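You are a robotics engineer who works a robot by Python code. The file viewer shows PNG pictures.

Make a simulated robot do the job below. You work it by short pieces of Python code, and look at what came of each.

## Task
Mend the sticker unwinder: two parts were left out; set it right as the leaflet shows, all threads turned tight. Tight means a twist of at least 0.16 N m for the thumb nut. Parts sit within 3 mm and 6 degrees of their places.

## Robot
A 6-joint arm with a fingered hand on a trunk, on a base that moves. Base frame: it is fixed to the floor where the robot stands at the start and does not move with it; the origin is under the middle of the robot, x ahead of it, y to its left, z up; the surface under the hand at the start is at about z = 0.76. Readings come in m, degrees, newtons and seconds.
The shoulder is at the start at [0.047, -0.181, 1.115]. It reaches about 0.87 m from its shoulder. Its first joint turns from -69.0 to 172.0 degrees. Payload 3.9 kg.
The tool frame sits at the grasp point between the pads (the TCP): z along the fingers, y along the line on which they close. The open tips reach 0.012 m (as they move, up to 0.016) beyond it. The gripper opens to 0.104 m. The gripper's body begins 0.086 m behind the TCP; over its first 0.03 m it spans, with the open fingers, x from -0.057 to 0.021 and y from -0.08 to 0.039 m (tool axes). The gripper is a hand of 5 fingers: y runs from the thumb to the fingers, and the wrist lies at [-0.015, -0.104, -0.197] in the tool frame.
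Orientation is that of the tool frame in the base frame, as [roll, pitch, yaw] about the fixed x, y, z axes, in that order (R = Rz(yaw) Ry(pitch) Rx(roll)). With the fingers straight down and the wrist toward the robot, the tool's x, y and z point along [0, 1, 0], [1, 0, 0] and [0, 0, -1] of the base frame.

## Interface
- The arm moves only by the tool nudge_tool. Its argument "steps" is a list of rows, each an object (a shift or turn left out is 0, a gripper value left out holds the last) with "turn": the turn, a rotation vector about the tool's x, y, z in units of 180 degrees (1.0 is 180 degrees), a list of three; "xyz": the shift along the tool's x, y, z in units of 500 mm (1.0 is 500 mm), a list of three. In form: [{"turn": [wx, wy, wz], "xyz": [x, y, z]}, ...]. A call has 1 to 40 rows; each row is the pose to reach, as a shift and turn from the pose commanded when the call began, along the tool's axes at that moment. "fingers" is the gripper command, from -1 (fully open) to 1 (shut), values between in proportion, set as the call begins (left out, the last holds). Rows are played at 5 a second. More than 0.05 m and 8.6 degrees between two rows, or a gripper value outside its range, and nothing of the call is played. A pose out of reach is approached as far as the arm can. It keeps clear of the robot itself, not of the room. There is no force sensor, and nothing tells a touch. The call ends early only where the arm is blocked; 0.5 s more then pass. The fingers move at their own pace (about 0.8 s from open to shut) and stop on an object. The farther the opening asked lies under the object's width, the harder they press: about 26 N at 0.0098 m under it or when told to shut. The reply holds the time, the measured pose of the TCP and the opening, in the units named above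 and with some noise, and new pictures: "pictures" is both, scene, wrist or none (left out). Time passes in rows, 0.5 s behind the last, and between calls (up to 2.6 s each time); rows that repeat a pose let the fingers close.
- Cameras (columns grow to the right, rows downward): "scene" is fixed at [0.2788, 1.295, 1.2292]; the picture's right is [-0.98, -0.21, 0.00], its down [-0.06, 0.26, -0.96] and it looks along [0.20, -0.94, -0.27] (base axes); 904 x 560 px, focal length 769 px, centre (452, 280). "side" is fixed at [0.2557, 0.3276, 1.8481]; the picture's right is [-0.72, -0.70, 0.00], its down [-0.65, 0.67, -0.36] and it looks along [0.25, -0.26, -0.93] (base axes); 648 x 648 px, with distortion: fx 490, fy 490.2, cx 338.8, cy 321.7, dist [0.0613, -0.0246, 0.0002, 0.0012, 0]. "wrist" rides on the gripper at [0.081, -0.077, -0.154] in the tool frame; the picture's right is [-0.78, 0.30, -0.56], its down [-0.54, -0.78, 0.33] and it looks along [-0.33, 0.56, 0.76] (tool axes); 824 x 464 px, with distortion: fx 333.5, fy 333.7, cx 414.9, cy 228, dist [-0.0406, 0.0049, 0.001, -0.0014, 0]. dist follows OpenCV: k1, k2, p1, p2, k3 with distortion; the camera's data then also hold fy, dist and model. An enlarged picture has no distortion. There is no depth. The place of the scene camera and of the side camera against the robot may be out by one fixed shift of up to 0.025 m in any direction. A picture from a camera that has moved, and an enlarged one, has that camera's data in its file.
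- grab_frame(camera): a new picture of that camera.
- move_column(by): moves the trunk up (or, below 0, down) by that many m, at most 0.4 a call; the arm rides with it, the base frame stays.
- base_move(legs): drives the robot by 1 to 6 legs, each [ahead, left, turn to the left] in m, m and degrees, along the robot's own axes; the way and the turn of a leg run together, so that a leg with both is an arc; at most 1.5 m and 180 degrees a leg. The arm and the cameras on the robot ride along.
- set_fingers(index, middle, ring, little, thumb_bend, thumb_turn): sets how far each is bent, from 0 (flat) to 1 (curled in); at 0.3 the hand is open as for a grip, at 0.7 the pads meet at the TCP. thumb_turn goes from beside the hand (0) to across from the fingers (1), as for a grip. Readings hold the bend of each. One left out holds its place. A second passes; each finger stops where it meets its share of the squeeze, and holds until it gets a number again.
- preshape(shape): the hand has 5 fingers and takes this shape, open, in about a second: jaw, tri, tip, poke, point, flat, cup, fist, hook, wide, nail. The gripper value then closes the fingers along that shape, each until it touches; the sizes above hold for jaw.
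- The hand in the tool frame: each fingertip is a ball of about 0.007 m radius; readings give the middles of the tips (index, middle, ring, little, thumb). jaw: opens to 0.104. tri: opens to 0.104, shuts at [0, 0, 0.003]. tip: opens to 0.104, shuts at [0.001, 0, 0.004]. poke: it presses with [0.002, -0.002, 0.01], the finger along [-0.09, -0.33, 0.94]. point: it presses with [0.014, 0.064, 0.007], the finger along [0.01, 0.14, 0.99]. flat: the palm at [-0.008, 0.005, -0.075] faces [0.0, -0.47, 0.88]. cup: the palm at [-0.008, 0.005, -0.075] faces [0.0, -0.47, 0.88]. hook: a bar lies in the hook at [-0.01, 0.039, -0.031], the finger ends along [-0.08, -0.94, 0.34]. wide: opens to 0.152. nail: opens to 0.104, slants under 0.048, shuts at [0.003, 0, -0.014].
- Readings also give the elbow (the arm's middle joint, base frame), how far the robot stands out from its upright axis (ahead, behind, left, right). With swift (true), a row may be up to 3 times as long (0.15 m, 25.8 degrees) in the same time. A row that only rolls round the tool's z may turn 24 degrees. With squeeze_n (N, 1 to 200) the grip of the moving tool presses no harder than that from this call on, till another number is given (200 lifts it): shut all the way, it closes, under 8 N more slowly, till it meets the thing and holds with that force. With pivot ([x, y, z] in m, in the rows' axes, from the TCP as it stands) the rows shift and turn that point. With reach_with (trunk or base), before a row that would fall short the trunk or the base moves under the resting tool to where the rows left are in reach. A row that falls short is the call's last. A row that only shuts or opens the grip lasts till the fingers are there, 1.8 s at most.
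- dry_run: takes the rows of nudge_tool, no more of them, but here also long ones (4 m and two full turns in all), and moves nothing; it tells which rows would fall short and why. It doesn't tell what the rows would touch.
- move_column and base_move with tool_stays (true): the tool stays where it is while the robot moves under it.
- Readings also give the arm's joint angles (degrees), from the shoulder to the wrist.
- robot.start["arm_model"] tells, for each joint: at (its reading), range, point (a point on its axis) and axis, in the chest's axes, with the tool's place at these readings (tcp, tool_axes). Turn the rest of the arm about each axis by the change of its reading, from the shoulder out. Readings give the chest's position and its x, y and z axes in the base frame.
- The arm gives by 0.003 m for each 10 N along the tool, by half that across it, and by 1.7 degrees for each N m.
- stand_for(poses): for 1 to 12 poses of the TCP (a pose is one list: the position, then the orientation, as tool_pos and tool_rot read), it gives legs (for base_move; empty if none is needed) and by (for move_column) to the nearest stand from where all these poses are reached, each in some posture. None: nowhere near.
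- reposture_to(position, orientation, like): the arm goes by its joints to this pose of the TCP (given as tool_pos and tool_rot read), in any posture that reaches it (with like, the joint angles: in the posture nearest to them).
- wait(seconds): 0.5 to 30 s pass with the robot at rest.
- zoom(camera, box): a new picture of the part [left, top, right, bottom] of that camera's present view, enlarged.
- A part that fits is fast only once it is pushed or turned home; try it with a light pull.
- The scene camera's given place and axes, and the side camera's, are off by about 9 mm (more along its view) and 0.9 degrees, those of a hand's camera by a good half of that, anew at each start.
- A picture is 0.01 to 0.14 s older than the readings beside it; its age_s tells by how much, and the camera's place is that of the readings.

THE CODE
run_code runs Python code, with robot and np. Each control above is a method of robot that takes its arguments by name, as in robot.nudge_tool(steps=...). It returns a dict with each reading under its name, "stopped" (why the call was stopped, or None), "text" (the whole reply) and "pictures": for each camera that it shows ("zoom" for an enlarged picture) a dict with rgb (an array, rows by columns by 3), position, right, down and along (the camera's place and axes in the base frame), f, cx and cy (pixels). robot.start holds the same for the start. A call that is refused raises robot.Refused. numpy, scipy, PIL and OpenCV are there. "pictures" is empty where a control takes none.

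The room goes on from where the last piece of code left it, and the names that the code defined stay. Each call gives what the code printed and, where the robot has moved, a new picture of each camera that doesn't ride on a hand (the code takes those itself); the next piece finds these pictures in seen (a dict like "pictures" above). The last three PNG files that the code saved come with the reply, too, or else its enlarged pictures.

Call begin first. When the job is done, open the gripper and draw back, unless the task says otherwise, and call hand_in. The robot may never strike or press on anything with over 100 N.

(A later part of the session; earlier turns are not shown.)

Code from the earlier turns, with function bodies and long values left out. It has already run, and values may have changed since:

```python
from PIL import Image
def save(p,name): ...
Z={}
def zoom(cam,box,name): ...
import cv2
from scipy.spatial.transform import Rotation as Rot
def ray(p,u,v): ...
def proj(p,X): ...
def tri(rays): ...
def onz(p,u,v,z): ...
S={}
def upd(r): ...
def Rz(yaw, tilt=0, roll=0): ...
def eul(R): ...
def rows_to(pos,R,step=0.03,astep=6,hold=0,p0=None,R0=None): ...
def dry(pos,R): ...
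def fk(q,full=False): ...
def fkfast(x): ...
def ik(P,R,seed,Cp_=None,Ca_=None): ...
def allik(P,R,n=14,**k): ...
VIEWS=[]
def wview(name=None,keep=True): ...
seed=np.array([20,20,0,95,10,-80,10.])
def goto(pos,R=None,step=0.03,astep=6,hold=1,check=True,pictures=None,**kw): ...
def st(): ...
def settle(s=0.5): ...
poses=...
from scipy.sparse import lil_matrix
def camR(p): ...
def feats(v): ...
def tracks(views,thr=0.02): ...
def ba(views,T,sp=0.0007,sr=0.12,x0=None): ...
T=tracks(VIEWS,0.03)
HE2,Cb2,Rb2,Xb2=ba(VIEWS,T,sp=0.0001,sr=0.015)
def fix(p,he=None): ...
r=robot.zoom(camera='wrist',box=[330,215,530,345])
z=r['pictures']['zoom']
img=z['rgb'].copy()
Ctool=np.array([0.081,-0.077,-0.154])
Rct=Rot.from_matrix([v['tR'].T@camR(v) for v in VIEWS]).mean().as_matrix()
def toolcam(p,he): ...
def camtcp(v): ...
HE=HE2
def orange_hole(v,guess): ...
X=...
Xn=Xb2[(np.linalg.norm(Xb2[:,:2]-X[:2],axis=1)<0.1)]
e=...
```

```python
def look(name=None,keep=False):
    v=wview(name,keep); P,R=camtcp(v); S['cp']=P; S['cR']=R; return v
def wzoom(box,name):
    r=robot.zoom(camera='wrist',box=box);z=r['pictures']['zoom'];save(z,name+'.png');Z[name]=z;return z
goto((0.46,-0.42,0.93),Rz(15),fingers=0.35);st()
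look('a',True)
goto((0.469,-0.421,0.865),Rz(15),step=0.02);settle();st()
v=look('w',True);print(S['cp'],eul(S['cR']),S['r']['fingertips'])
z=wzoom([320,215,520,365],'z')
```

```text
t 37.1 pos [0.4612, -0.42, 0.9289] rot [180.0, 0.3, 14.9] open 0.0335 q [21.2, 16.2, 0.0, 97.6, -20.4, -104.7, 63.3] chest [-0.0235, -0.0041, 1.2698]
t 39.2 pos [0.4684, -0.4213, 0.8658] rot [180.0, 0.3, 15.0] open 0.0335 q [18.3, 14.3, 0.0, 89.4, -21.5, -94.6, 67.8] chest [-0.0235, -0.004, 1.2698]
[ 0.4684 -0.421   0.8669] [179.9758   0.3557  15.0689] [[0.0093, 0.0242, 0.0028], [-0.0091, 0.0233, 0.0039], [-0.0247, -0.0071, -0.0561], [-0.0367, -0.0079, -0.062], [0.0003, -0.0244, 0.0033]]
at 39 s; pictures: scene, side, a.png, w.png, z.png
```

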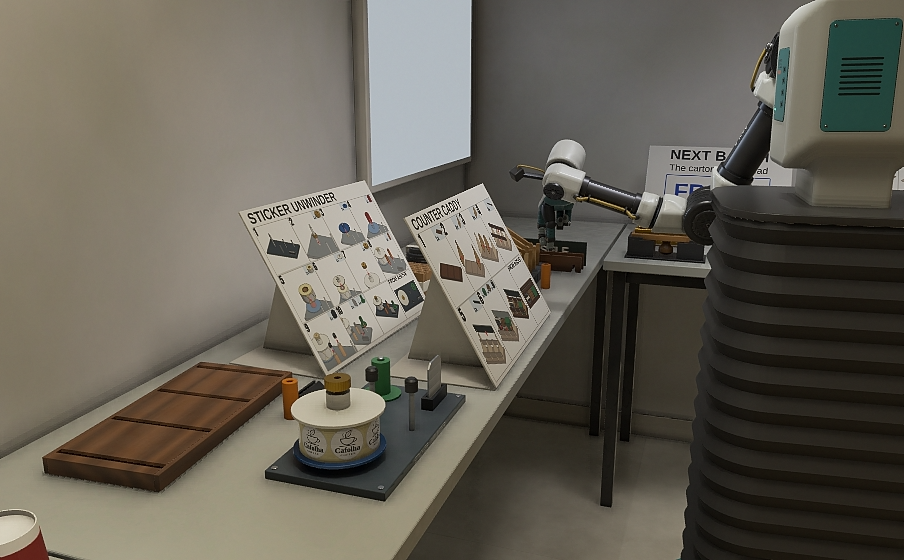

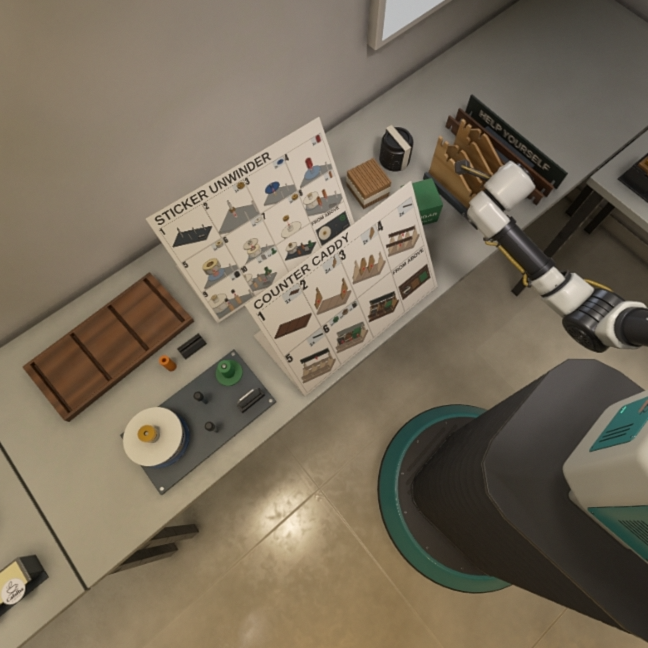

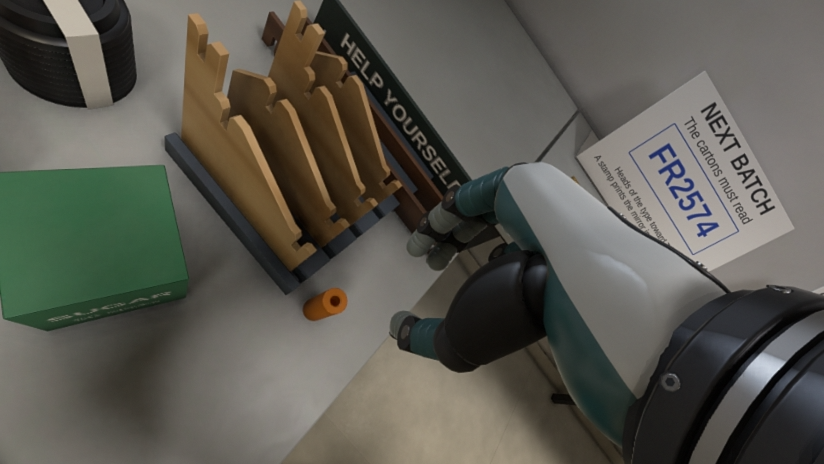

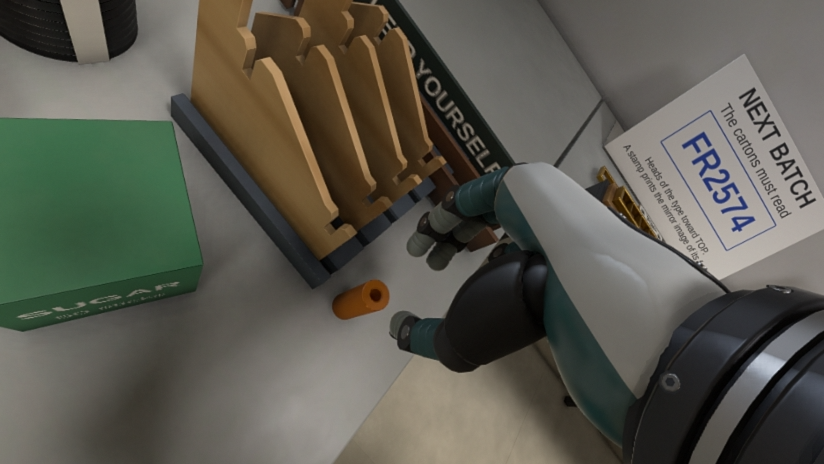

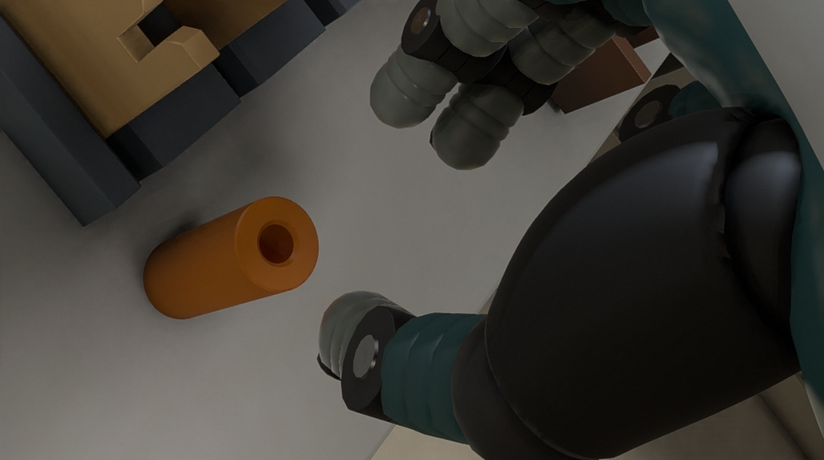

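```python
T=tracks(VIEWS,0.03)
HE3,Cb3,Rb3,Xb3=ba(VIEWS,T,sp=0.00015,sr=0.02)
HE=HE3
X,e=tri([ray(fix(VIEWS[2]),214,404),ray(fix(VIEWS[8]),306,248),ray(fix(VIEWS[9]),385,303),ray(fix(VIEWS[10]),363,289),ray(fix(VIEWS[11]),336,300),ray(fix(z),276,243)]);print(X,np.round(e,4))
def projn(p,X):
    X=np.atleast_2d(X)-p['position'];c=X@camR(p)
    if p.get('dist') is not None:
        K=np.array([[p['f'],0,p['cx']],[0,p.get('fy',p['f']),p['cy']],[0,0,1.]])
        return cv2.projectPoints(c.reshape(-1,1,3),np.zeros(3),np.zeros(3),K,np.array(p['dist'],float))[0].reshape(-1,2)
    return np.c_[p['cx']+p['f']*c[:,0]/c[:,2],p['cy']+p.get('fy',p['f'])*c[:,1]/c[:,2]]
def circ(C,r,ax=(0,0,1),n=72):
    ax=np.array(ax,float);ax/=np.linalg.norm(ax);a=np.cross(ax,[1,0.1,0]);a/=np.linalg.norm(a);b=np.cross(ax,a)
    t=np.linspace(0,2*np.pi,n,endpoint=False)
    return np.array(C)+r*(np.outer(np.cos(t),a)+np.outer(np.sin(t),b))
def draw(img,p,P,col=(0,255,0),closed=True):
    u=projn(p,P);cv2.polylines(img,[np.round(u*16).astype(np.int32)],closed,col,1,cv2.LINE_AA,4)
img=z['rgb'].copy();c=fix(z)
for r_ in (0.0105,0.0045): draw(img,c,circ(X,r_))
draw(img,c,circ(X-[0,0,0.056],0.0105))
ct=toolcam(z,HE)
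for i in (0,1,4):
    Xf=np.array(S['r']['fingertips'][i]);u=proj(ct,Xf);rad=0.007*ct['f']/((Xf-ct['position'])@ct['along'])
    cv2.circle(img,(int(u[0]*16),int(u[1]*16)),int(rad*16),(0,128,255),1,cv2.LINE_AA,4)
Image.fromarray(img).save('a.png')
```

```text
it 34 tracks 469 obs 1840 rms 0.3018987589114451
he mm [-3.3745  2.9662 -6.6189] deg [-0.1599  0.0758 -0.4574]
sd [0.3589 0.2588 0.4564] [0.0392 0.0344 0.0474]
[[-0.09 -0.64  0.53 -0.06 -0.02 -0.07]
 [ 0.34  0.15 -0.19  0.02 -0.04  0.03]
 [ 0.14  0.22 -0.57  0.04  0.    0.  ]
 [-0.31  0.1   0.12  0.02  0.02 -0.03]
 [ 0.31 -0.15 -0.14 -0.02 -0.01  0.01]
 [ 0.29 -0.15 -0.11 -0.04 -0.01  0.01]
 [ 0.05  0.2   0.01  0.01 -0.01  0.05]
 [-0.21 -0.16  0.14 -0.01  0.02 -0.03]
 [-0.07  0.1  -0.03  0.    0.    0.02]
 [-0.13 -0.22  0.58 -0.02 -0.04  0.  ]
 [-0.37  0.5  -0.19  0.04  0.06  0.02]
 [ 0.22  0.12  0.02 -0.   -0.    0.01]
 [-0.18 -0.06 -0.18  0.03 -0.   -0.02]]
[ 0.4695 -0.4222  0.8147] [0.0015 0.0006 0.0007 0.0006 0.0008 0.001 ]
at 39 s; pictures: a.png
```

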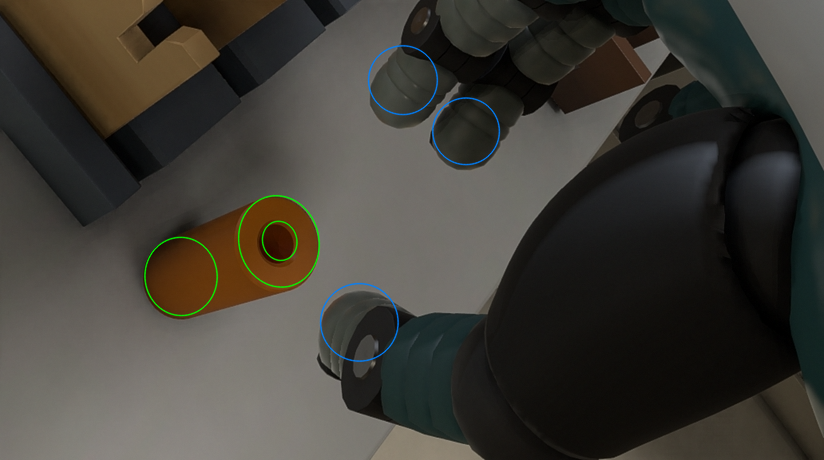

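```python
def cgoto(P,R=None,step=0.02,astep=5,hold=1,check=False,**kw):
    # move by the camera-derived tool pose
    R=S['cR'] if R is None else R
    rows=rows_to(P,R,step,astep,hold,p0=S['cp'],R0=S['cR'])
    if check:
        t=robot.dry_run(steps=rows)['text']
        if not t.startswith('every row'):
            print('DRY:',t); raise RuntimeError('not reachable')
    r=upd(robot.nudge_tool(steps=rows,pictures='wrist',**kw))
    v=r['pictures']['wrist'];S['cp'],S['cR']=camtcp(v);S['v']=v
    return r
def cerr(P,R):
    return ((S['cp']-P)*1000).round(2),np.degrees(Rot.from_matrix(S['cR']@R.T).as_rotvec()).round(2)
def servo(P,R,n=3,tol=0.0004,atol=0.2,verbose=True,**kw):
    P=np.array(P,float)
    for i in range(n):
        cgoto(P,R,check=(i==0),**kw);e,a=cerr(P,R)
        if verbose: print('  servo',e,a)
        if np.linalg.norm(e)<tol*1000 and np.linalg.norm(a)<atol: break
look()
R=Rz(15);G=np.array([0.4692,-0.4217,0])+R@np.array([0.0007,-0.0002,0])
servo(G+[0,0,0.832],R)
z=wzoom([320,215,520,365],'z0')
servo(G+[0,0,0.803],R,step=0.008)
z=wzoom([320,215,520,365],'z')
zoom('scene',[500,220,600,300],'s');st()
```

```text
servo [-0.11  0.69 -0.11] [ 0.21 -0.05  0.06]
  servo [-1.25 -1.07  0.24] [-0.27 -0.12  0.04]
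  servo [ 0.53  0.06 -0.63] [-0.28 -0.2   0.08]
  servo [ 0.22  0.09 -0.02] [0.21 0.03 0.08]
  servo [ 0.1  -0.08  0.36] [ 0.34  0.11 -0.4 ]
  servo [ 0.4  -0.26  0.29] [-0.14 -0.05  0.07]
t 43.2 pos [0.4695, -0.4218, 0.8029] rot [179.8, 0.1, 15.1] open 0.0335 q [16.2, 12.7, 0.0, 80.2, -23.3, -84.1, 72.9] chest [-0.0236, -0.0039, 1.2698]
at 43 s; pictures: scene, side, z0.png, z.png, s.png
```

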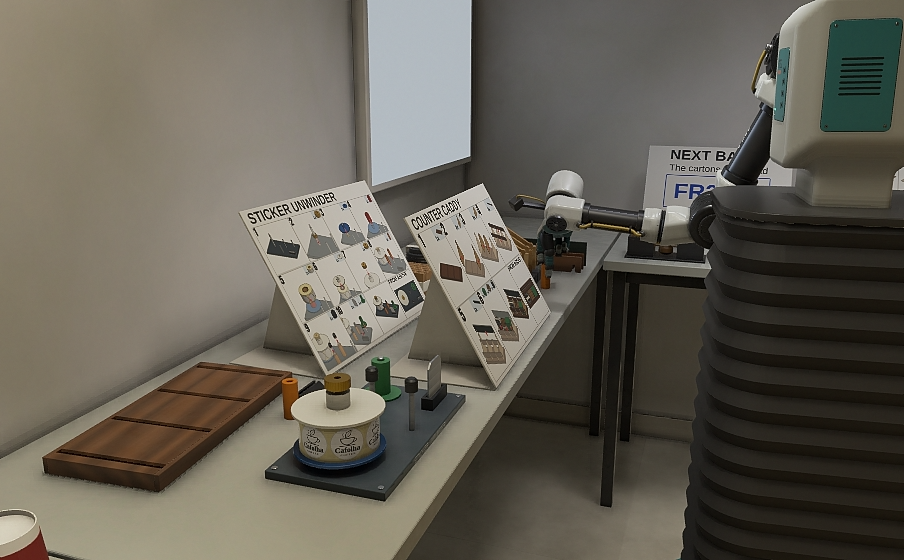

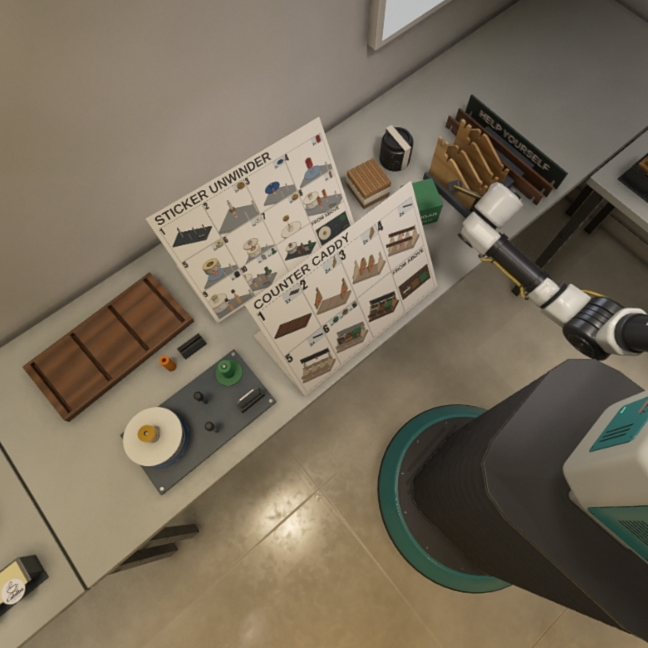

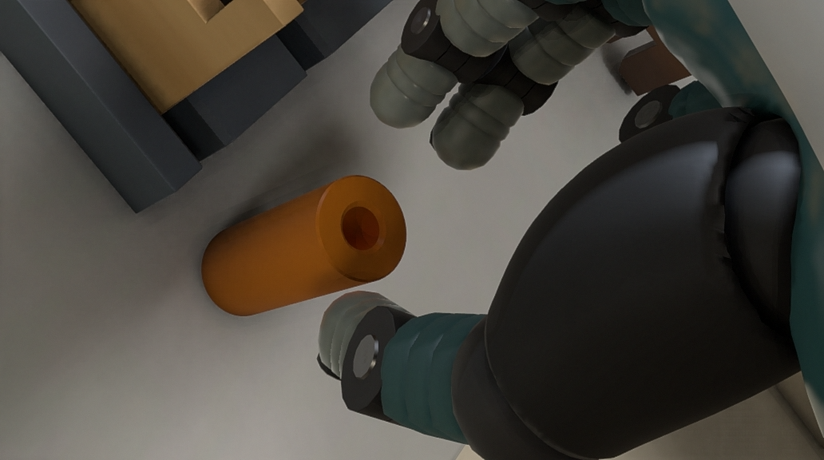

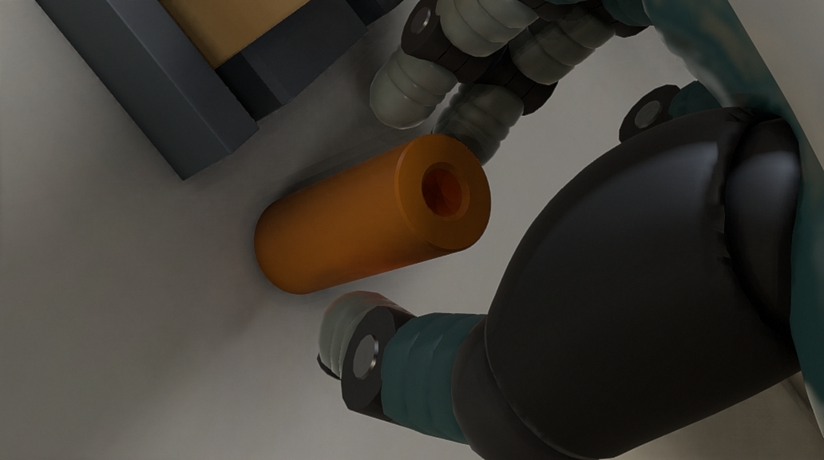

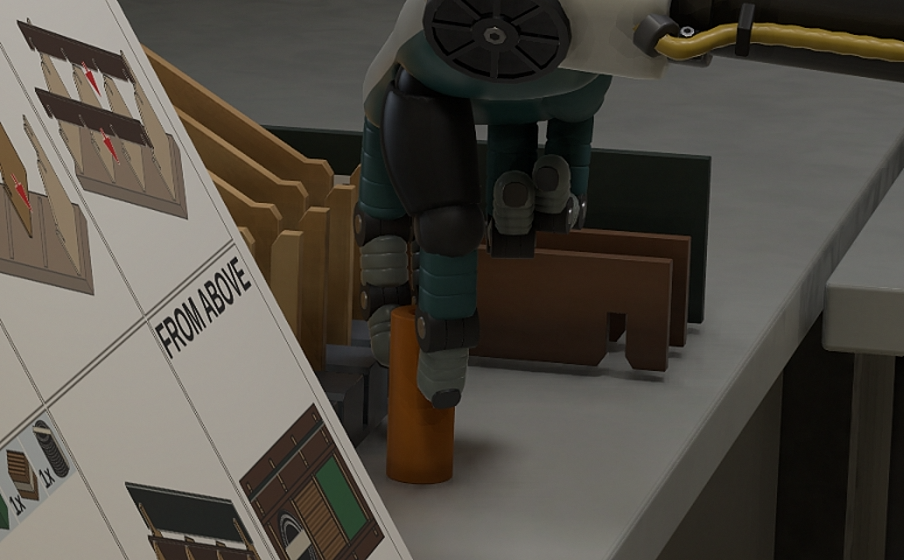

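```python
s=zoom('scene',[520,245,576,301],'s')
print(s['f'],s['rgb'].shape)
img=s['rgb'].copy()
R2top=np.array([0.4695,-0.4222,0.8147])
def orange(rgb):
    h=cv2.cvtColor(rgb,cv2.COLOR_RGB2HSV).astype(int)
    return ((h[...,0]>=4)&(h[...,0]<=17)&(h[...,1]>190)&(h[...,2]>35)).astype(np.uint8)
m=orange(s['rgb']);ys,xs=np.nonzero(m)
n,lab,stt,cen=cv2.connectedComponentsWithStats(m);k=1+np.argmax(stt[1:,4]);print(stt[k])
x0,y0,w_,h_=stt[k][:4]
u=projn(s,circ(R2top-[0,0,0.0565],0.011));print(u.min(0),u.max(0))
s2=dict(s);s2['cx']+=x0+w_/2-(u[:,0].min()+u[:,0].max())/2;s2['cy']+=y0+h_-u[:,1].max()
draw(img,s2,circ(R2top-[0,0,0.0565],0.011));draw(img,s2,circ(R2top,0.011))
for i in (0,1,4):
    Xf=S['cp']+S['cR']@np.array(S['r']['fingertips'][i]);u=proj(s2,Xf);rad=0.007*s2['f']/((Xf-s2['position'])@s2['along'])
    cv2.circle(img,(int(u[0]*16),int(u[1]*16)),int(rad*16),(0,128,255),1,cv2.LINE_AA,4)
Image.fromarray(np.clip(img.astype(float)*1.8,0,255).astype(np.uint8)).save('a.png')
img=z['rgb'].copy();c=fix(z)
draw(img,c,circ(R2top-[0,0,0.0565],0.011));draw(img,c,circ(R2top,0.011))
Image.fromarray(img).save('b.png')
```

```text
7692.9 (560, 904, 3)
[  380   185    95   256 15353]
[189.9614 284.3828] [285.3137 309.4677]
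at 43 s; pictures: s.png, a.png, b.png
```

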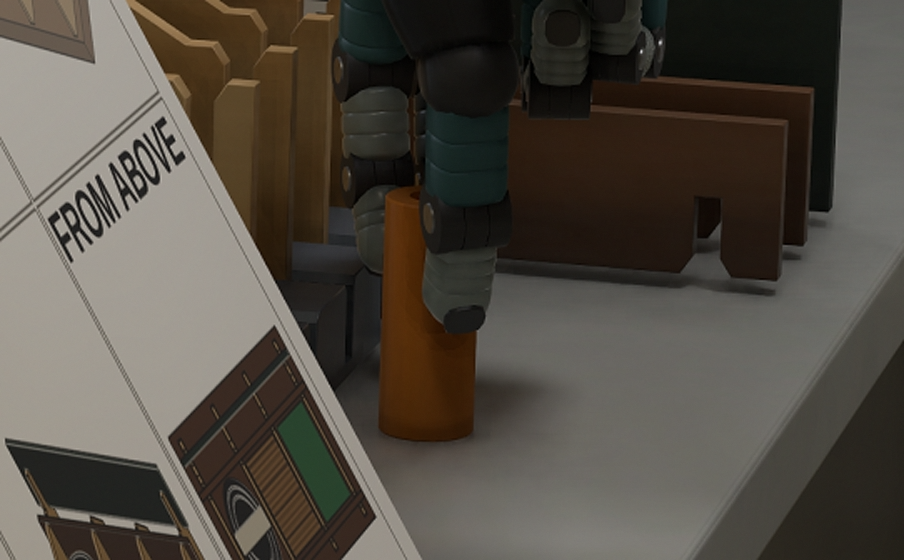

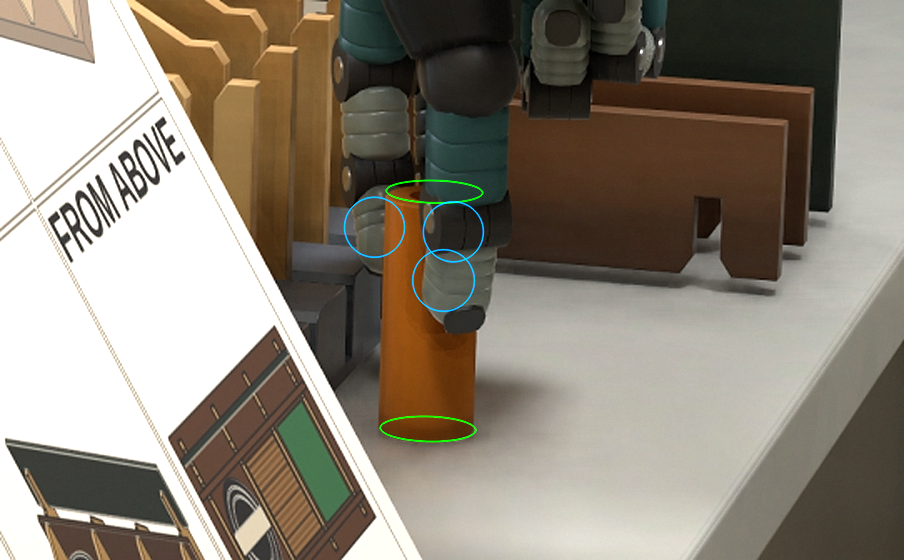

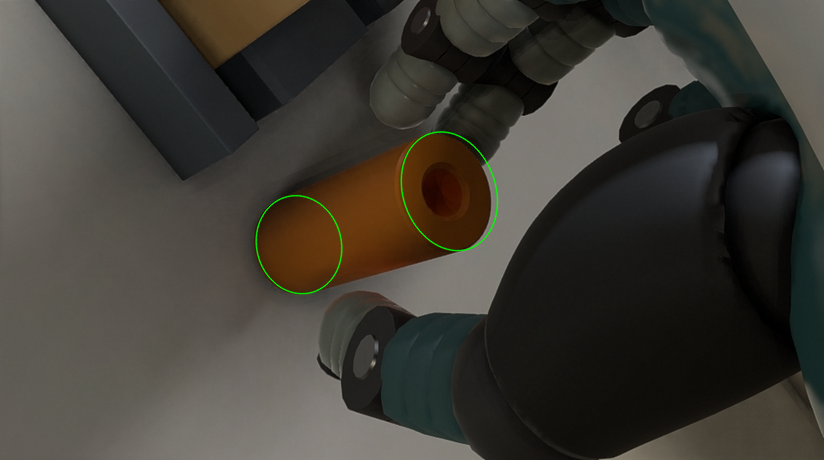

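```python
from scipy.optimize._numdiff import approx_derivative,group_columns
import scipy.sparse as sps, scipy.sparse.linalg as spl
def ba2(views,T,sp=0.0002,sr=0.03,si=(0.02,0.01,0.01,0.02),show=False):
    nv=len(views);nT=len(T);NG=10
    oi=np.array([i for X,g in T for i,_ in g]);oj=np.array([j for j,(X,g) in enumerate(T) for _ in g]);on=np.array([n for X,g in T for _,n in g])
    C0=np.array([v['position'] for v in views]);R0=np.array([camR(v) for v in views])
    def cams(x):
        he=x[:6];dv=x[NG:NG+6*nv].reshape(nv,6)
        return C0+R0@he[:3]+dv[:,:3],Rot.from_rotvec(dv[:,3:]).as_matrix()@R0@Rot.from_rotvec(he[3:]).as_matrix(),dv
    def f(x):
        C,R,dv=cams(x);X=x[NG+6*nv:].reshape(nT,3)
        c=np.einsum('nji,nj->ni',R[oi],X[oj]-C[oi]);n=c[:,:2]/c[:,2:]
        n=n*(1+x[6]+x[9]*(n**2).sum(1,keepdims=True))+x[7:9]
        e=(n-on)*333/0.35
        nn=np.linalg.norm(e,axis=1,keepdims=True)+1e-9
        e=e/nn*np.sqrt(2*np.log1p(nn**2/2))
        return np.r_[e.ravel(),(dv[:,:3]/sp).ravel(),(dv[:,3:]/np.radians(sr)).ravel(),x[:3]/0.008,x[3:6]/np.radians(0.8),x[6:10]/np.array(si)]
    x=np.r_[np.zeros(NG+6*nv),np.array([X for X,g in T]).ravel()]
    no=len(oi);A=lil_matrix((2*no+6*nv+NG,len(x)),dtype=int)
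    for k in range(no):
        for r_ in (2*k,2*k+1):
            A[r_,:NG]=1;A[r_,NG+6*oi[k]:NG+6+6*oi[k]]=1;A[r_,NG+6*nv+3*oj[k]:NG+3+6*nv+3*oj[k]]=1
    for i in range(nv):
        for a in range(3):
            A[2*no+3*i+a,NG+6*i+a]=1;A[2*no+3*nv+3*i+a,NG+3+6*i+a]=1
    for a in range(NG):A[2*no+6*nv+a,a]=1
    A=A.tocsr();gr=group_columns(A);lam=1e-3;r0=f(x)
    for it in range(80):
        J=approx_derivative(f,x,method='2-point',abs_step=1e-7,sparsity=(A,gr));H=(J.T@J).tocsc();g=J.T@r0
        while True:
            dx=-spl.spsolve(H+lam*sps.diags(H.diagonal()).tocsc(),g);r1=f(x+dx)
            if r1@r1<r0@r0 or lam>1e6: break
            lam*=5
        imp=r0@r0-r1@r1;x=x+dx;r0=r1;lam=max(lam/8,1e-12)
        if imp<3e-3 and it>8: break
    sd_=np.sqrt(np.diag(spl.splu(H).solve(np.eye(len(x))[:,:NG])[:NG]))
    C,R,dv=cams(x)
    print('it',it,'cost',round(r0@r0,1),'rms',np.sqrt(np.mean(r0[:2*no]**2))*0.35,'dv rms mm',dv[:,:3].std()*1000,'deg',np.degrees(dv[:,3:].std()))
    print(' he mm',x[:3]*1000,'deg',np.degrees(x[3:6]),'intr',x[6:10]);print(' sd',sd_[:3]*1000,np.degrees(sd_[3:6]),sd_[6:])
    if show: print(np.c_[dv[:,:3]*1000,np.degrees(dv[:,3:])].round(2))
    return x[:NG],C,R,x[NG+6*nv:].reshape(nT,3)
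o=ba2(VIEWS,T,si=(1e-6,)*4)
o=ba2(VIEWS,T)
o=ba2(VIEWS,T,sp=0.001,sr=0.1,show=True)
```

```text
it 49 cost 2498.0 rms 0.27953306614167667 dv rms mm 0.31170295285043426 deg 0.035423381103069224
 he mm [-3.4767  2.9075 -6.5571] deg [-0.1715  0.0752 -0.4565] intr [ 0. -0. -0.  0.]
 sd [0.44   0.2991 0.5906] [0.0474 0.0393 0.0596] [0. 0. 0. 0.]
code23:32: MatrixRankWarning: Matrix is exactly singular
  dx=-spl.spsolve(H+lam*sps.diags(H.diagonal()).tocsc(),g);r1=f(x+dx)
Traceback (most recent call last):
  File "code23", line 44, in <module>
    o=ba2(VIEWS,T)
  File "code23", line 37, in ba2
    sd_=np.sqrt(np.diag(spl.splu(H).solve(np.eye(len(x))[:,:NG])[:NG]))
                        ~~~~~~~~^^^
RuntimeError: Factor is exactly singular
at 43 s; pictures: none, as the robot has not moved
```

```python
def prune(views,T,he,thr=1.0):
    out=[];fv=[fix(v,he) for v in views]
    for X,g in T:
        rs=[]
        for i,n in g:
            d=camR(fv[i])@np.r_[n,1];rs.append((fv[i]['position'],d/np.linalg.norm(d)))
        X,e=tri(rs)
        ang=max(np.degrees(np.arccos(np.clip(a[1]@b[1],-1,1))) for a in rs for b in rs)
        px=max(ee/np.linalg.norm(X-o)*333 for ee,(o,d) in zip(e,rs))
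        if ang>6 and px<thr*2: out.append((X,g))
    return out
T2=prune(VIEWS,T,HE);print(len(T),len(T2))
o=ba2(VIEWS,T2,si=(1e-6,)*4)
o=ba2(VIEWS,T2)
o=ba2(VIEWS,T2,sp=0.001,sr=0.1,show=True)
```

```text
469 418
Traceback (most recent call last):
  File "code24", line 14, in <module>
    o=ba2(VIEWS,T2,si=(1e-6,)*4)
  File "code23", line 37, in ba2
    sd_=np.sqrt(np.diag(spl.splu(H).solve(np.eye(len(x))[:,:NG])[:NG]))
                        ~~~~~~~~^^^
RuntimeError: Factor is exactly singular
at 43 s; pictures: none, as the robot has not moved
```

```python
def ba2(views,T,sp=0.0002,sr=0.03,si=(0.02,0.01,0.01,0.02),show=False,he0=None):
    nv=len(views);nT=len(T);NG=10
    oi=np.array([i for X,g in T for i,_ in g]);oj=np.array([j for j,(X,g) in enumerate(T) for _ in g]);on=np.array([n for X,g in T for _,n in g])
    C0=np.array([v['position'] for v in views]);R0=np.array([camR(v) for v in views]);X0=np.array([X for X,g in T]).ravel()
    def cams(x):
        he=x[:6];dv=x[NG:NG+6*nv].reshape(nv,6)
        return C0+R0@he[:3]+dv[:,:3],Rot.from_rotvec(dv[:,3:]).as_matrix()@R0@Rot.from_rotvec(he[3:]).as_matrix(),dv
    def f(x):
        C,R,dv=cams(x);X=x[NG+6*nv:].reshape(nT,3)
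        c=np.einsum('nji,nj->ni',R[oi],X[oj]-C[oi]);n=c[:,:2]/c[:,2:]
        n=n*(1+x[6]+x[9]*(n**2).sum(1,keepdims=True))+x[7:9]
        e=(n-on)*333/0.35
        nn=np.linalg.norm(e,axis=1,keepdims=True)+1e-6
        e=e/nn*np.sqrt(2*np.log1p(nn**2/2))
        return np.r_[e.ravel(),(dv[:,:3]/sp).ravel(),(dv[:,3:]/np.radians(sr)).ravel(),x[:3]/0.008,x[3:6]/np.radians(0.8),x[6:10]/np.array(si),(X.ravel()-X0)/0.3]
    x=np.r_[HE if he0 is None else he0,np.zeros(4+6*nv),X0]
    no=len(oi);A=lil_matrix((2*no+6*nv+NG+3*nT,len(x)),dtype=int)
    for k in range(no):
        for r_ in (2*k,2*k+1):
            A[r_,:NG]=1;A[r_,NG+6*oi[k]:NG+6+6*oi[k]]=1;A[r_,NG+6*nv+3*oj[k]:NG+3+6*nv+3*oj[k]]=1
    for i in range(nv):
        for a in range(3):
            A[2*no+3*i+a,NG+6*i+a]=1;A[2*no+3*nv+3*i+a,NG+3+6*i+a]=1
    for a in range(NG):A[2*no+6*nv+a,a]=1
    for a in range(3*nT):A[2*no+6*nv+NG+a,NG+6*nv+a]=1
    A=A.tocsr();gr=group_columns(A);lam=1e-3;r0=f(x)
    for it in range(80):
        J=approx_derivative(f,x,method='2-point',abs_step=1e-7,sparsity=(A,gr));H=(J.T@J).tocsc();g=J.T@r0
        while True:
            dx=-spl.spsolve(H+lam*sps.diags(H.diagonal()).tocsc(),g);r1=f(x+dx)
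            if r1@r1<r0@r0 or lam>1e6: break
            lam*=5
        if not r1@r1<r0@r0: break
        imp=r0@r0-r1@r1;x=x+dx;r0=r1;lam=max(lam/8,1e-12)
        if imp<3e-3 and it>8: break
    sd_=np.sqrt(np.diag(spl.splu(H).solve(np.eye(len(x))[:,:NG])[:NG]))
    C,R,dv=cams(x)
    print('it',it,'cost',round(r0@r0,1),'rms',np.sqrt(np.mean(r0[:2*no]**2))*0.35,'dv rms mm',dv[:,:3].std()*1000,'deg',np.degrees(dv[:,3:].std()))
    print(' he mm',x[:3]*1000,'deg',np.degrees(x[3:6]),'intr',x[6:10]);print(' sd',sd_[:3]*1000,np.degrees(sd_[3:6]),sd_[6:])
    if show: print(np.c_[dv[:,:3]*1000,np.degrees(dv[:,3:])].round(2))
    return x[:NG],C,R,x[NG+6*nv:].reshape(nT,3)
o=ba2(VIEWS,T2,si=(1e-5,)*4)
o=ba2(VIEWS,T2)
o=ba2(VIEWS,T2,sp=0.001,sr=0.1,show=True)
```

```text
it 17 cost 1566.6 rms 0.2305957182627064 dv rms mm 0.31054538924780795 deg 0.035052058257923915
 he mm [-3.4987  2.8822 -6.533 ] deg [-0.1729  0.0799 -0.4606] intr [ 0. -0. -0.  0.]
 sd [0.4414 0.3044 0.5944] [0.0484 0.0399 0.0618] [0. 0. 0. 0.]
it 20 cost 1554.6 rms 0.22980589573650567 dv rms mm 0.3053127404059207 deg 0.03535581515146204
 he mm [-3.5675  2.627  -6.9884] deg [-0.1042  0.0681 -0.4299] intr [ 0.002  -0.0002 -0.0019  0.001 ]
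 sd [0.456  0.3179 0.6682] [0.053  0.0577 0.0625] [0.0012 0.001  0.0006 0.0006]
it 19 cost 1356.4 rms 0.22366297652502556 dv rms mm 0.5769254511602697 deg 0.04579304571749955
 he mm [-4.0698  2.9374 -4.9303] deg [-0.1486 -0.057  -0.4862] intr [-0.004  -0.0037 -0.0006 -0.0001]
 sd [1.5144 1.0386 2.1947] [0.1355 0.1126 0.1786] [0.0023 0.0014 0.0008 0.0008]
[[ 0.14 -1.29  0.7   0.   -0.01 -0.08]
 [ 1.1   0.18 -1.07  0.02 -0.08  0.05]
 [ 0.77  0.26 -0.9   0.06  0.   -0.03]
 [-0.53  0.2   0.2   0.02 -0.02 -0.04]
 [ 0.29 -0.16 -0.07 -0.01 -0.01  0.03]
 [ 0.22  0.07 -0.25 -0.07 -0.01  0.04]
 [ 0.06  0.04 -0.44 -0.02 -0.04  0.1 ]
 [-0.67 -0.49  1.17  0.03  0.04 -0.09]
 [-0.22  0.73  0.08 -0.04 -0.   -0.02]
 [-0.57  0.09  0.94 -0.03 -0.04 -0.01]
 [-0.56  1.07 -0.11 -0.02  0.12  0.01]
 [ 0.48  0.15 -0.13 -0.03  0.02  0.02]
 [-0.38 -0.64 -0.04  0.08 -0.03  0.01]]
at 43 s; pictures: none, as the robot has not moved
```

```python
DEL=np.array([-0.0025,0.0015,0.0038])
R=Rz(15);G=np.array([0.4695,-0.4222,0.805])-R@np.array([-0.0027,0.0027,0])
servo(G,R)
z=wzoom([320,215,520,365],'z0')
r=cgoto(S['cp'],hold=8,fingers=1,squeeze_n=8);print(r['text'])
r=settle(1.0);print(r['opening'],r['fingertips'])
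z=wzoom([320,215,520,365],'z')
s=zoom('scene',[520,245,576,301],'s')
```

```text
servo [ 0.44  0.52 -0.84] [-0.09  0.01  0.  ]
  servo [-1.41  1.18  0.75] [-0.06 -0.06  0.09]
  servo [ 1.17 -2.1  -0.95] [-0.1  -0.02  0.09]
t: 48.0
tool_pos: [0.4726, -0.4217, 0.8043]
tool_rot: [179.8, 0.1, 15.1]
opening: 0.0158
shape: tri
bend: [0.65, 0.65, 1.0, 1.0, 0.63, 1.0]
fingertips: [[0.009, 0.0124, 0.0041], [-0.0074, 0.0137, 0.0042], [-0.0248, -0.0058, -0.0644], [-0.0374, -0.0061, -0.07], [0.0011, -0.0158, 0.0029]]
joint angles: [16.8, 12.5, 0.0, 79.9, -23.4, -84.3, 72.7]
elbow: [0.1315, -0.2508, 0.9689]
joints allow a turn about the tool's z of: [80.0, -160.0]
trunk travel left (down, up): [-0.375, 0.082]
robot x, y, heading: [0.0001, -0.0007, 0.1]
stands out: [0.505, 0.284, 0.284, 0.477]
chest position: [-0.0235, -0.0039, 1.2698]
chest axes: [[0.9998, 0.0001, -0.0208], [0.0, 1.0, 0.0027], [0.0208, -0.0027, 0.9998]]
0.0158 [[0.009, 0.0124, 0.0041], [-0.0074, 0.0137, 0.0042], [-0.0249, -0.0052, -0.0647], [-0.0374, -0.0061, -0.07], [0.0011, -0.0158, 0.0029]]
at 49 s; pictures: scene, side, z0.png, z.png, s.png
```

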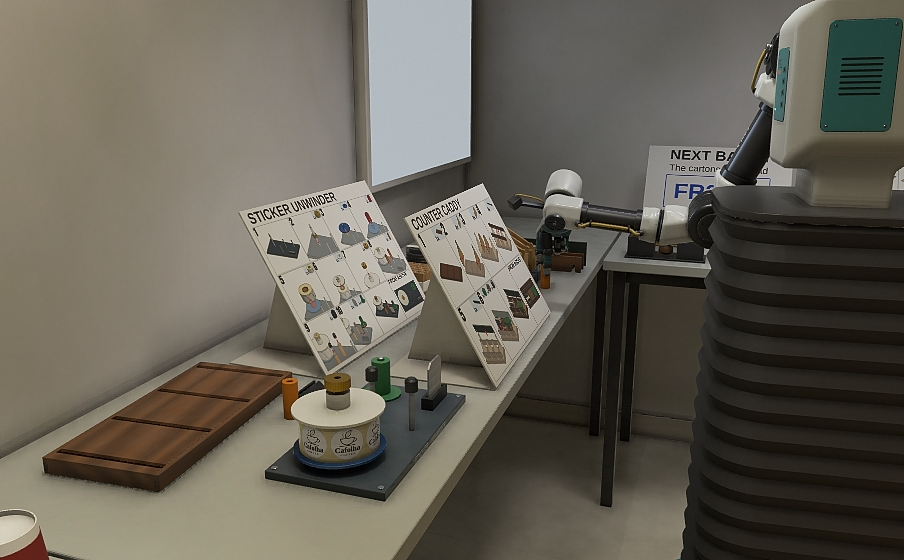

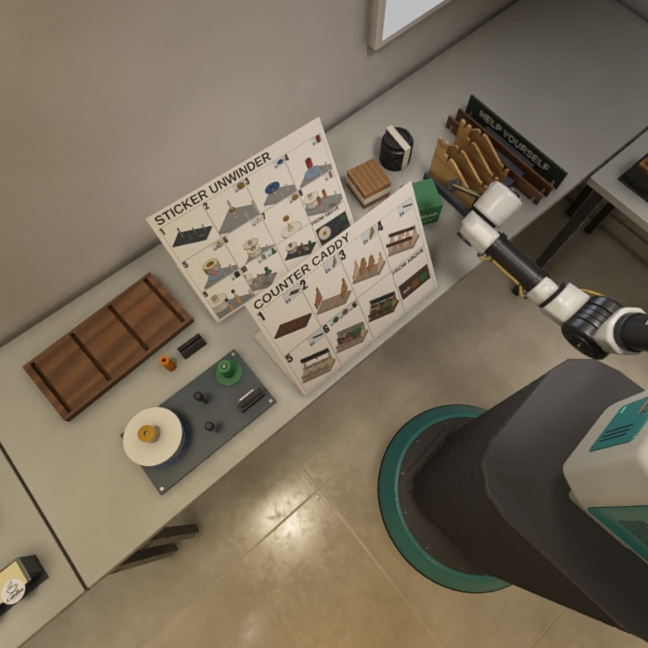

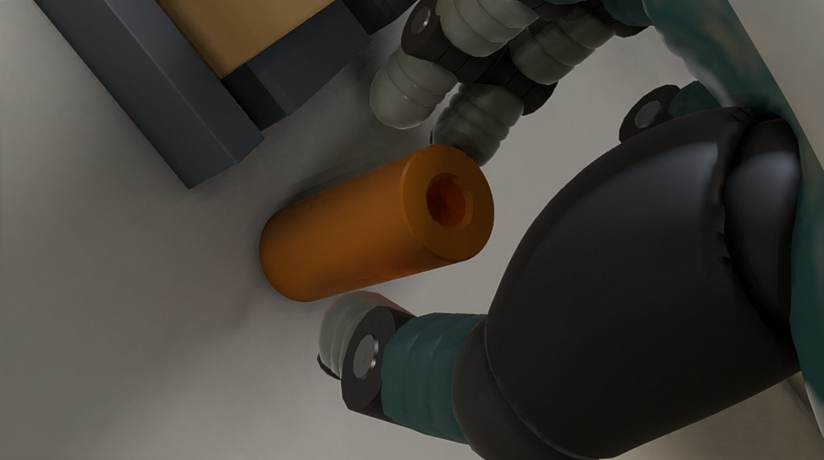

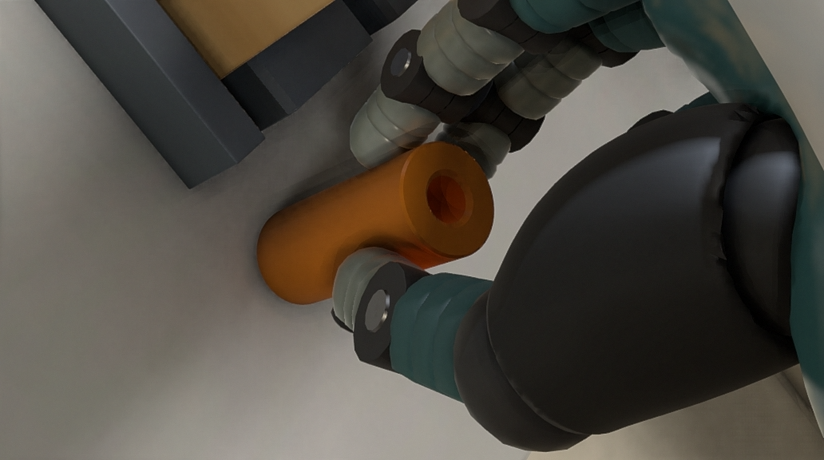

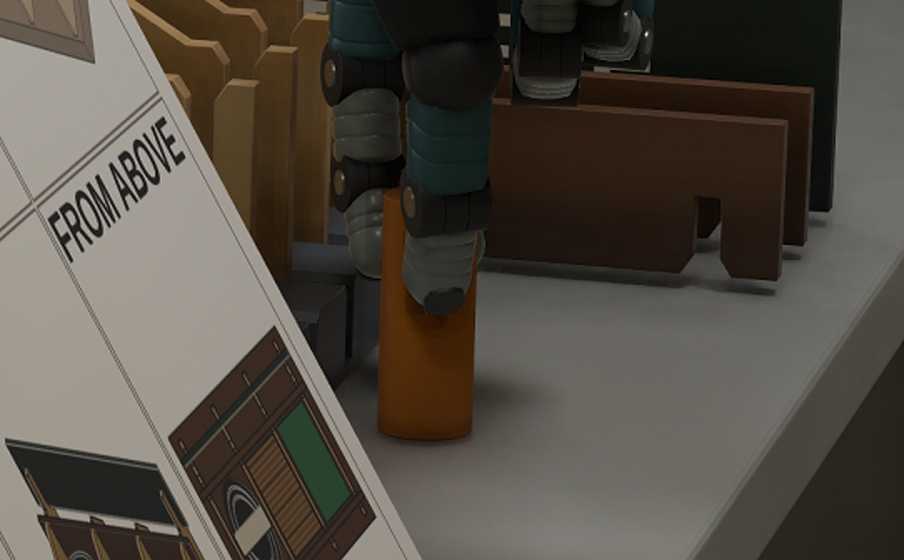

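```python
look()
cgoto(S['cp']+[-0.002,0,0.04],step=0.008,check=True)
z=wzoom([320,215,520,365],'z0');st()
cgoto([0.455,-0.42,0.96],Rz(20),step=0.02,check=True)
cgoto([0.47,-0.40,1.02],Rz(75),step=0.02,check=True)
settle();st()
look('w',True)
z=wzoom([320,215,520,365],'z')
```

```text
t 50.6 pos [0.4707, -0.4201, 0.8445] rot [179.8, 0.1, 15.1] open 0.0139 q [17.4, 13.6, 0.0, 86.4, -22.2, -90.8, 69.7] chest [-0.0235, -0.004, 1.2698]
t 55.7 pos [0.471, -0.4009, 1.0203] rot [179.9, -0.2, 75.0] open 0.0148 q [15.9, 43.7, 0.0, 118.6, 31.5, -93.0, 31.2] chest [-0.0235, -0.0034, 1.2701]
at 56 s; pictures: scene, side, z0.png, w.png, z.png
```

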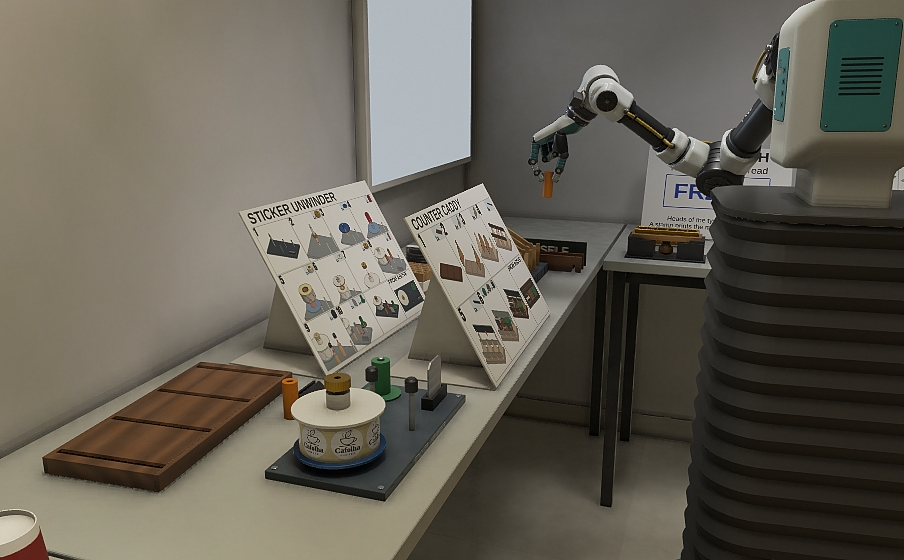

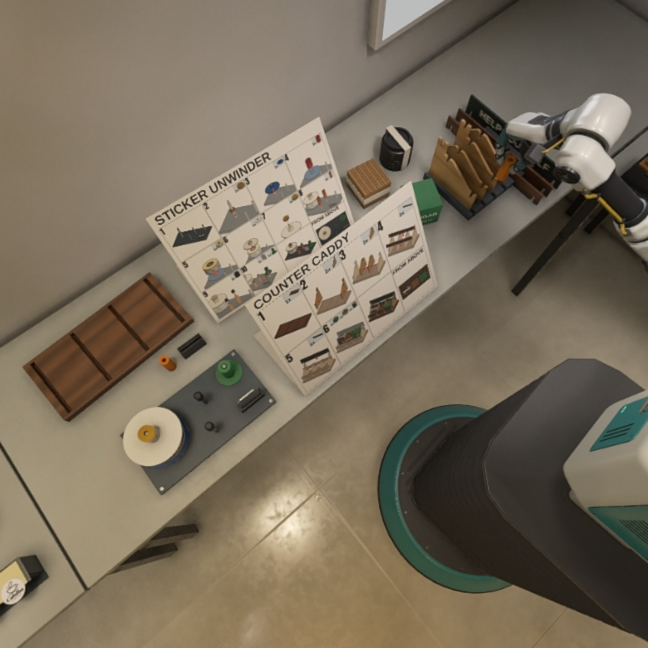

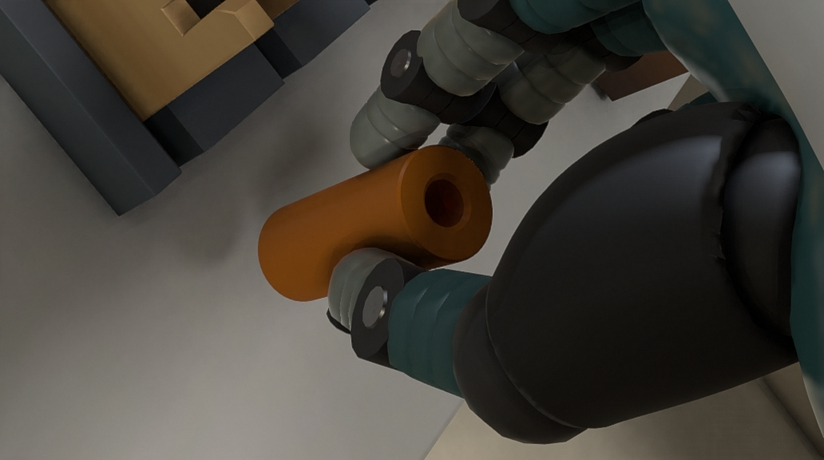

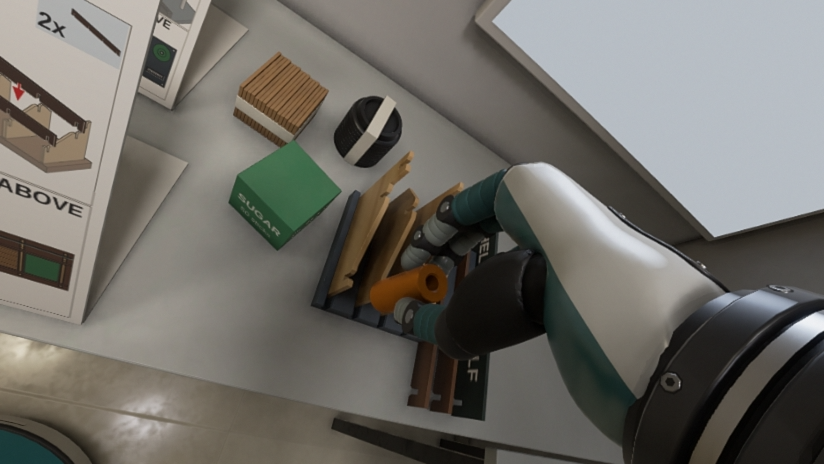

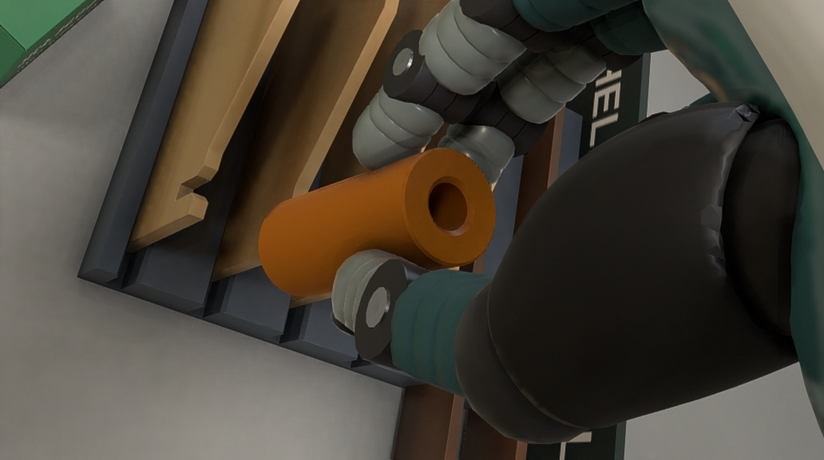

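```python
cgoto([0.47,-0.38,1.05],Rz(75),check=True)
r=upd(robot.base_move(legs=[[0,0.35,0]]));print(r['text'])
look('w')
```

```text
t: 60.1
tool_pos: [0.4706, -0.032, 1.0504]
tool_rot: [-179.6, 0.5, 74.8]
opening: 0.0158
shape: tri
bend: [0.66, 0.65, 1.0, 1.0, 0.64, 1.0]
fingertips: [[0.0077, 0.0129, 0.0041], [-0.0095, 0.0135, 0.0039], [-0.0255, -0.0046, -0.0669], [-0.0371, -0.0061, -0.0713], [0.0001, -0.0159, 0.003]]
joint angles: [22.4, 37.6, 0.0, 120.8, 27.7, -103.2, 28.5]
elbow: [0.1389, -0.0328, 1.0389]
trunk travel left (down, up): [-0.373, 0.084]
robot x, y, heading: [-0.0007, 0.349, 0.0]
stands out: [0.522, 0.284, 0.284, 0.462]
chest position: [-0.0239, 0.3463, 1.2696]
chest axes: [[0.9998, -0.0016, -0.0207], [0.0016, 1.0, 0.0031], [0.0207, -0.0032, 0.9998]]
at 60 s; pictures: scene, side, w.png
```

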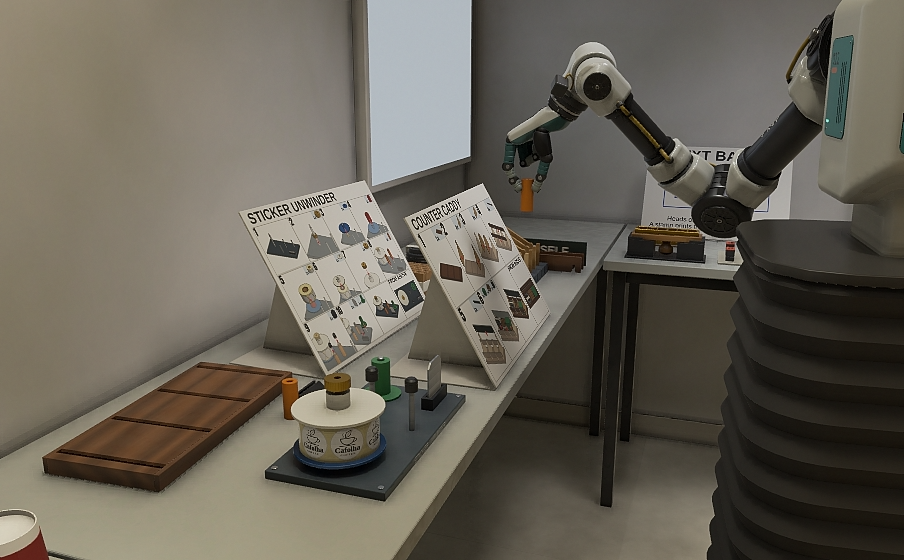

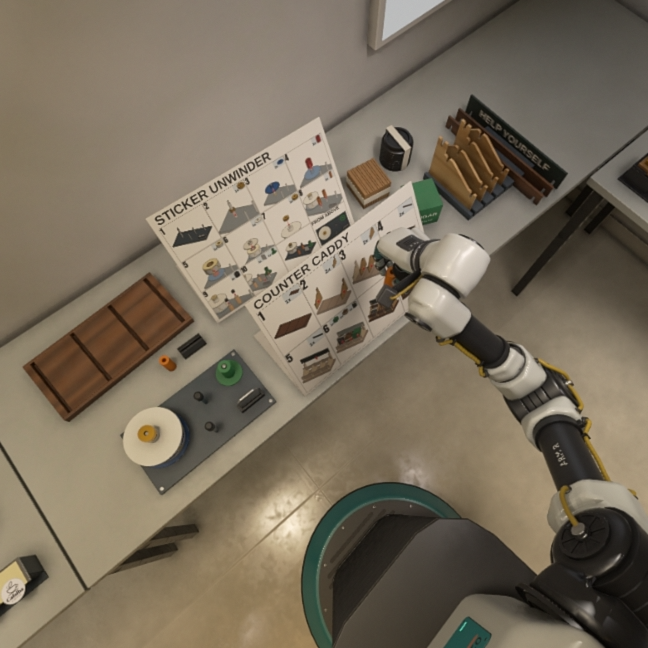

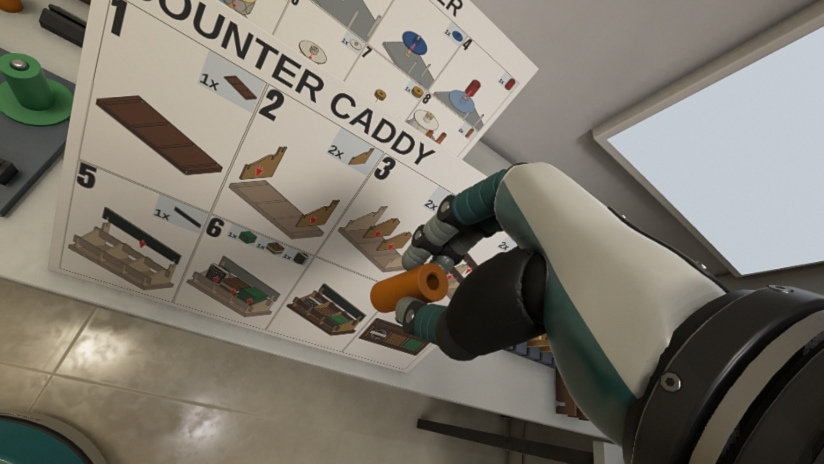

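```python
for yaw,ro,ti in [(110,30,0),(100,35,0),(90,35,-10),(120,25,0),(90,40,0)]:
    P=(0.45,0.10,1.08)
    q,e,m,el=ik(P,Rz(yaw,ti,ro),S['r']['joint angles']);print(yaw,ro,ti,q.round(0),round(e,4),round(m,3),el.round(2),dry(P,Rz(yaw,ti,ro))[:60])
```

```text
110 30 0 [ 23.  50.   0. 119.  83. -85.  23.] 0.0 0.067 [ 0.12 -0.08  1.08] every row is in reach
fingertips at the last pose, as now be
100 35 0 [ 16.  57.   0. 122.  82. -72.  35.] 0.0 0.054 [ 0.09 -0.11  1.1 ] every row is in reach
fingertips at the last pose, as now be
90 35 -10 [ -8.  76.   0. 134.  55. -39.  67.] 0.0 0.007 [ 0.03 -0.15  1.19] every row is in reach
fingertips at the last pose, as now be
120 25 0 [ 28.  45.   0. 115.  82. -95.  13.] 0.0 0.076 [ 0.15 -0.06  1.07] every row is in reach
fingertips at the last pose, as now be
90 40 0 [  6.  66.   0. 127.  79. -56.  48.] 0.0 0.037 [ 0.06 -0.13  1.14] every row is in reach
fingertips at the last pose, as now be
at 60 s; pictures: scene, side
```

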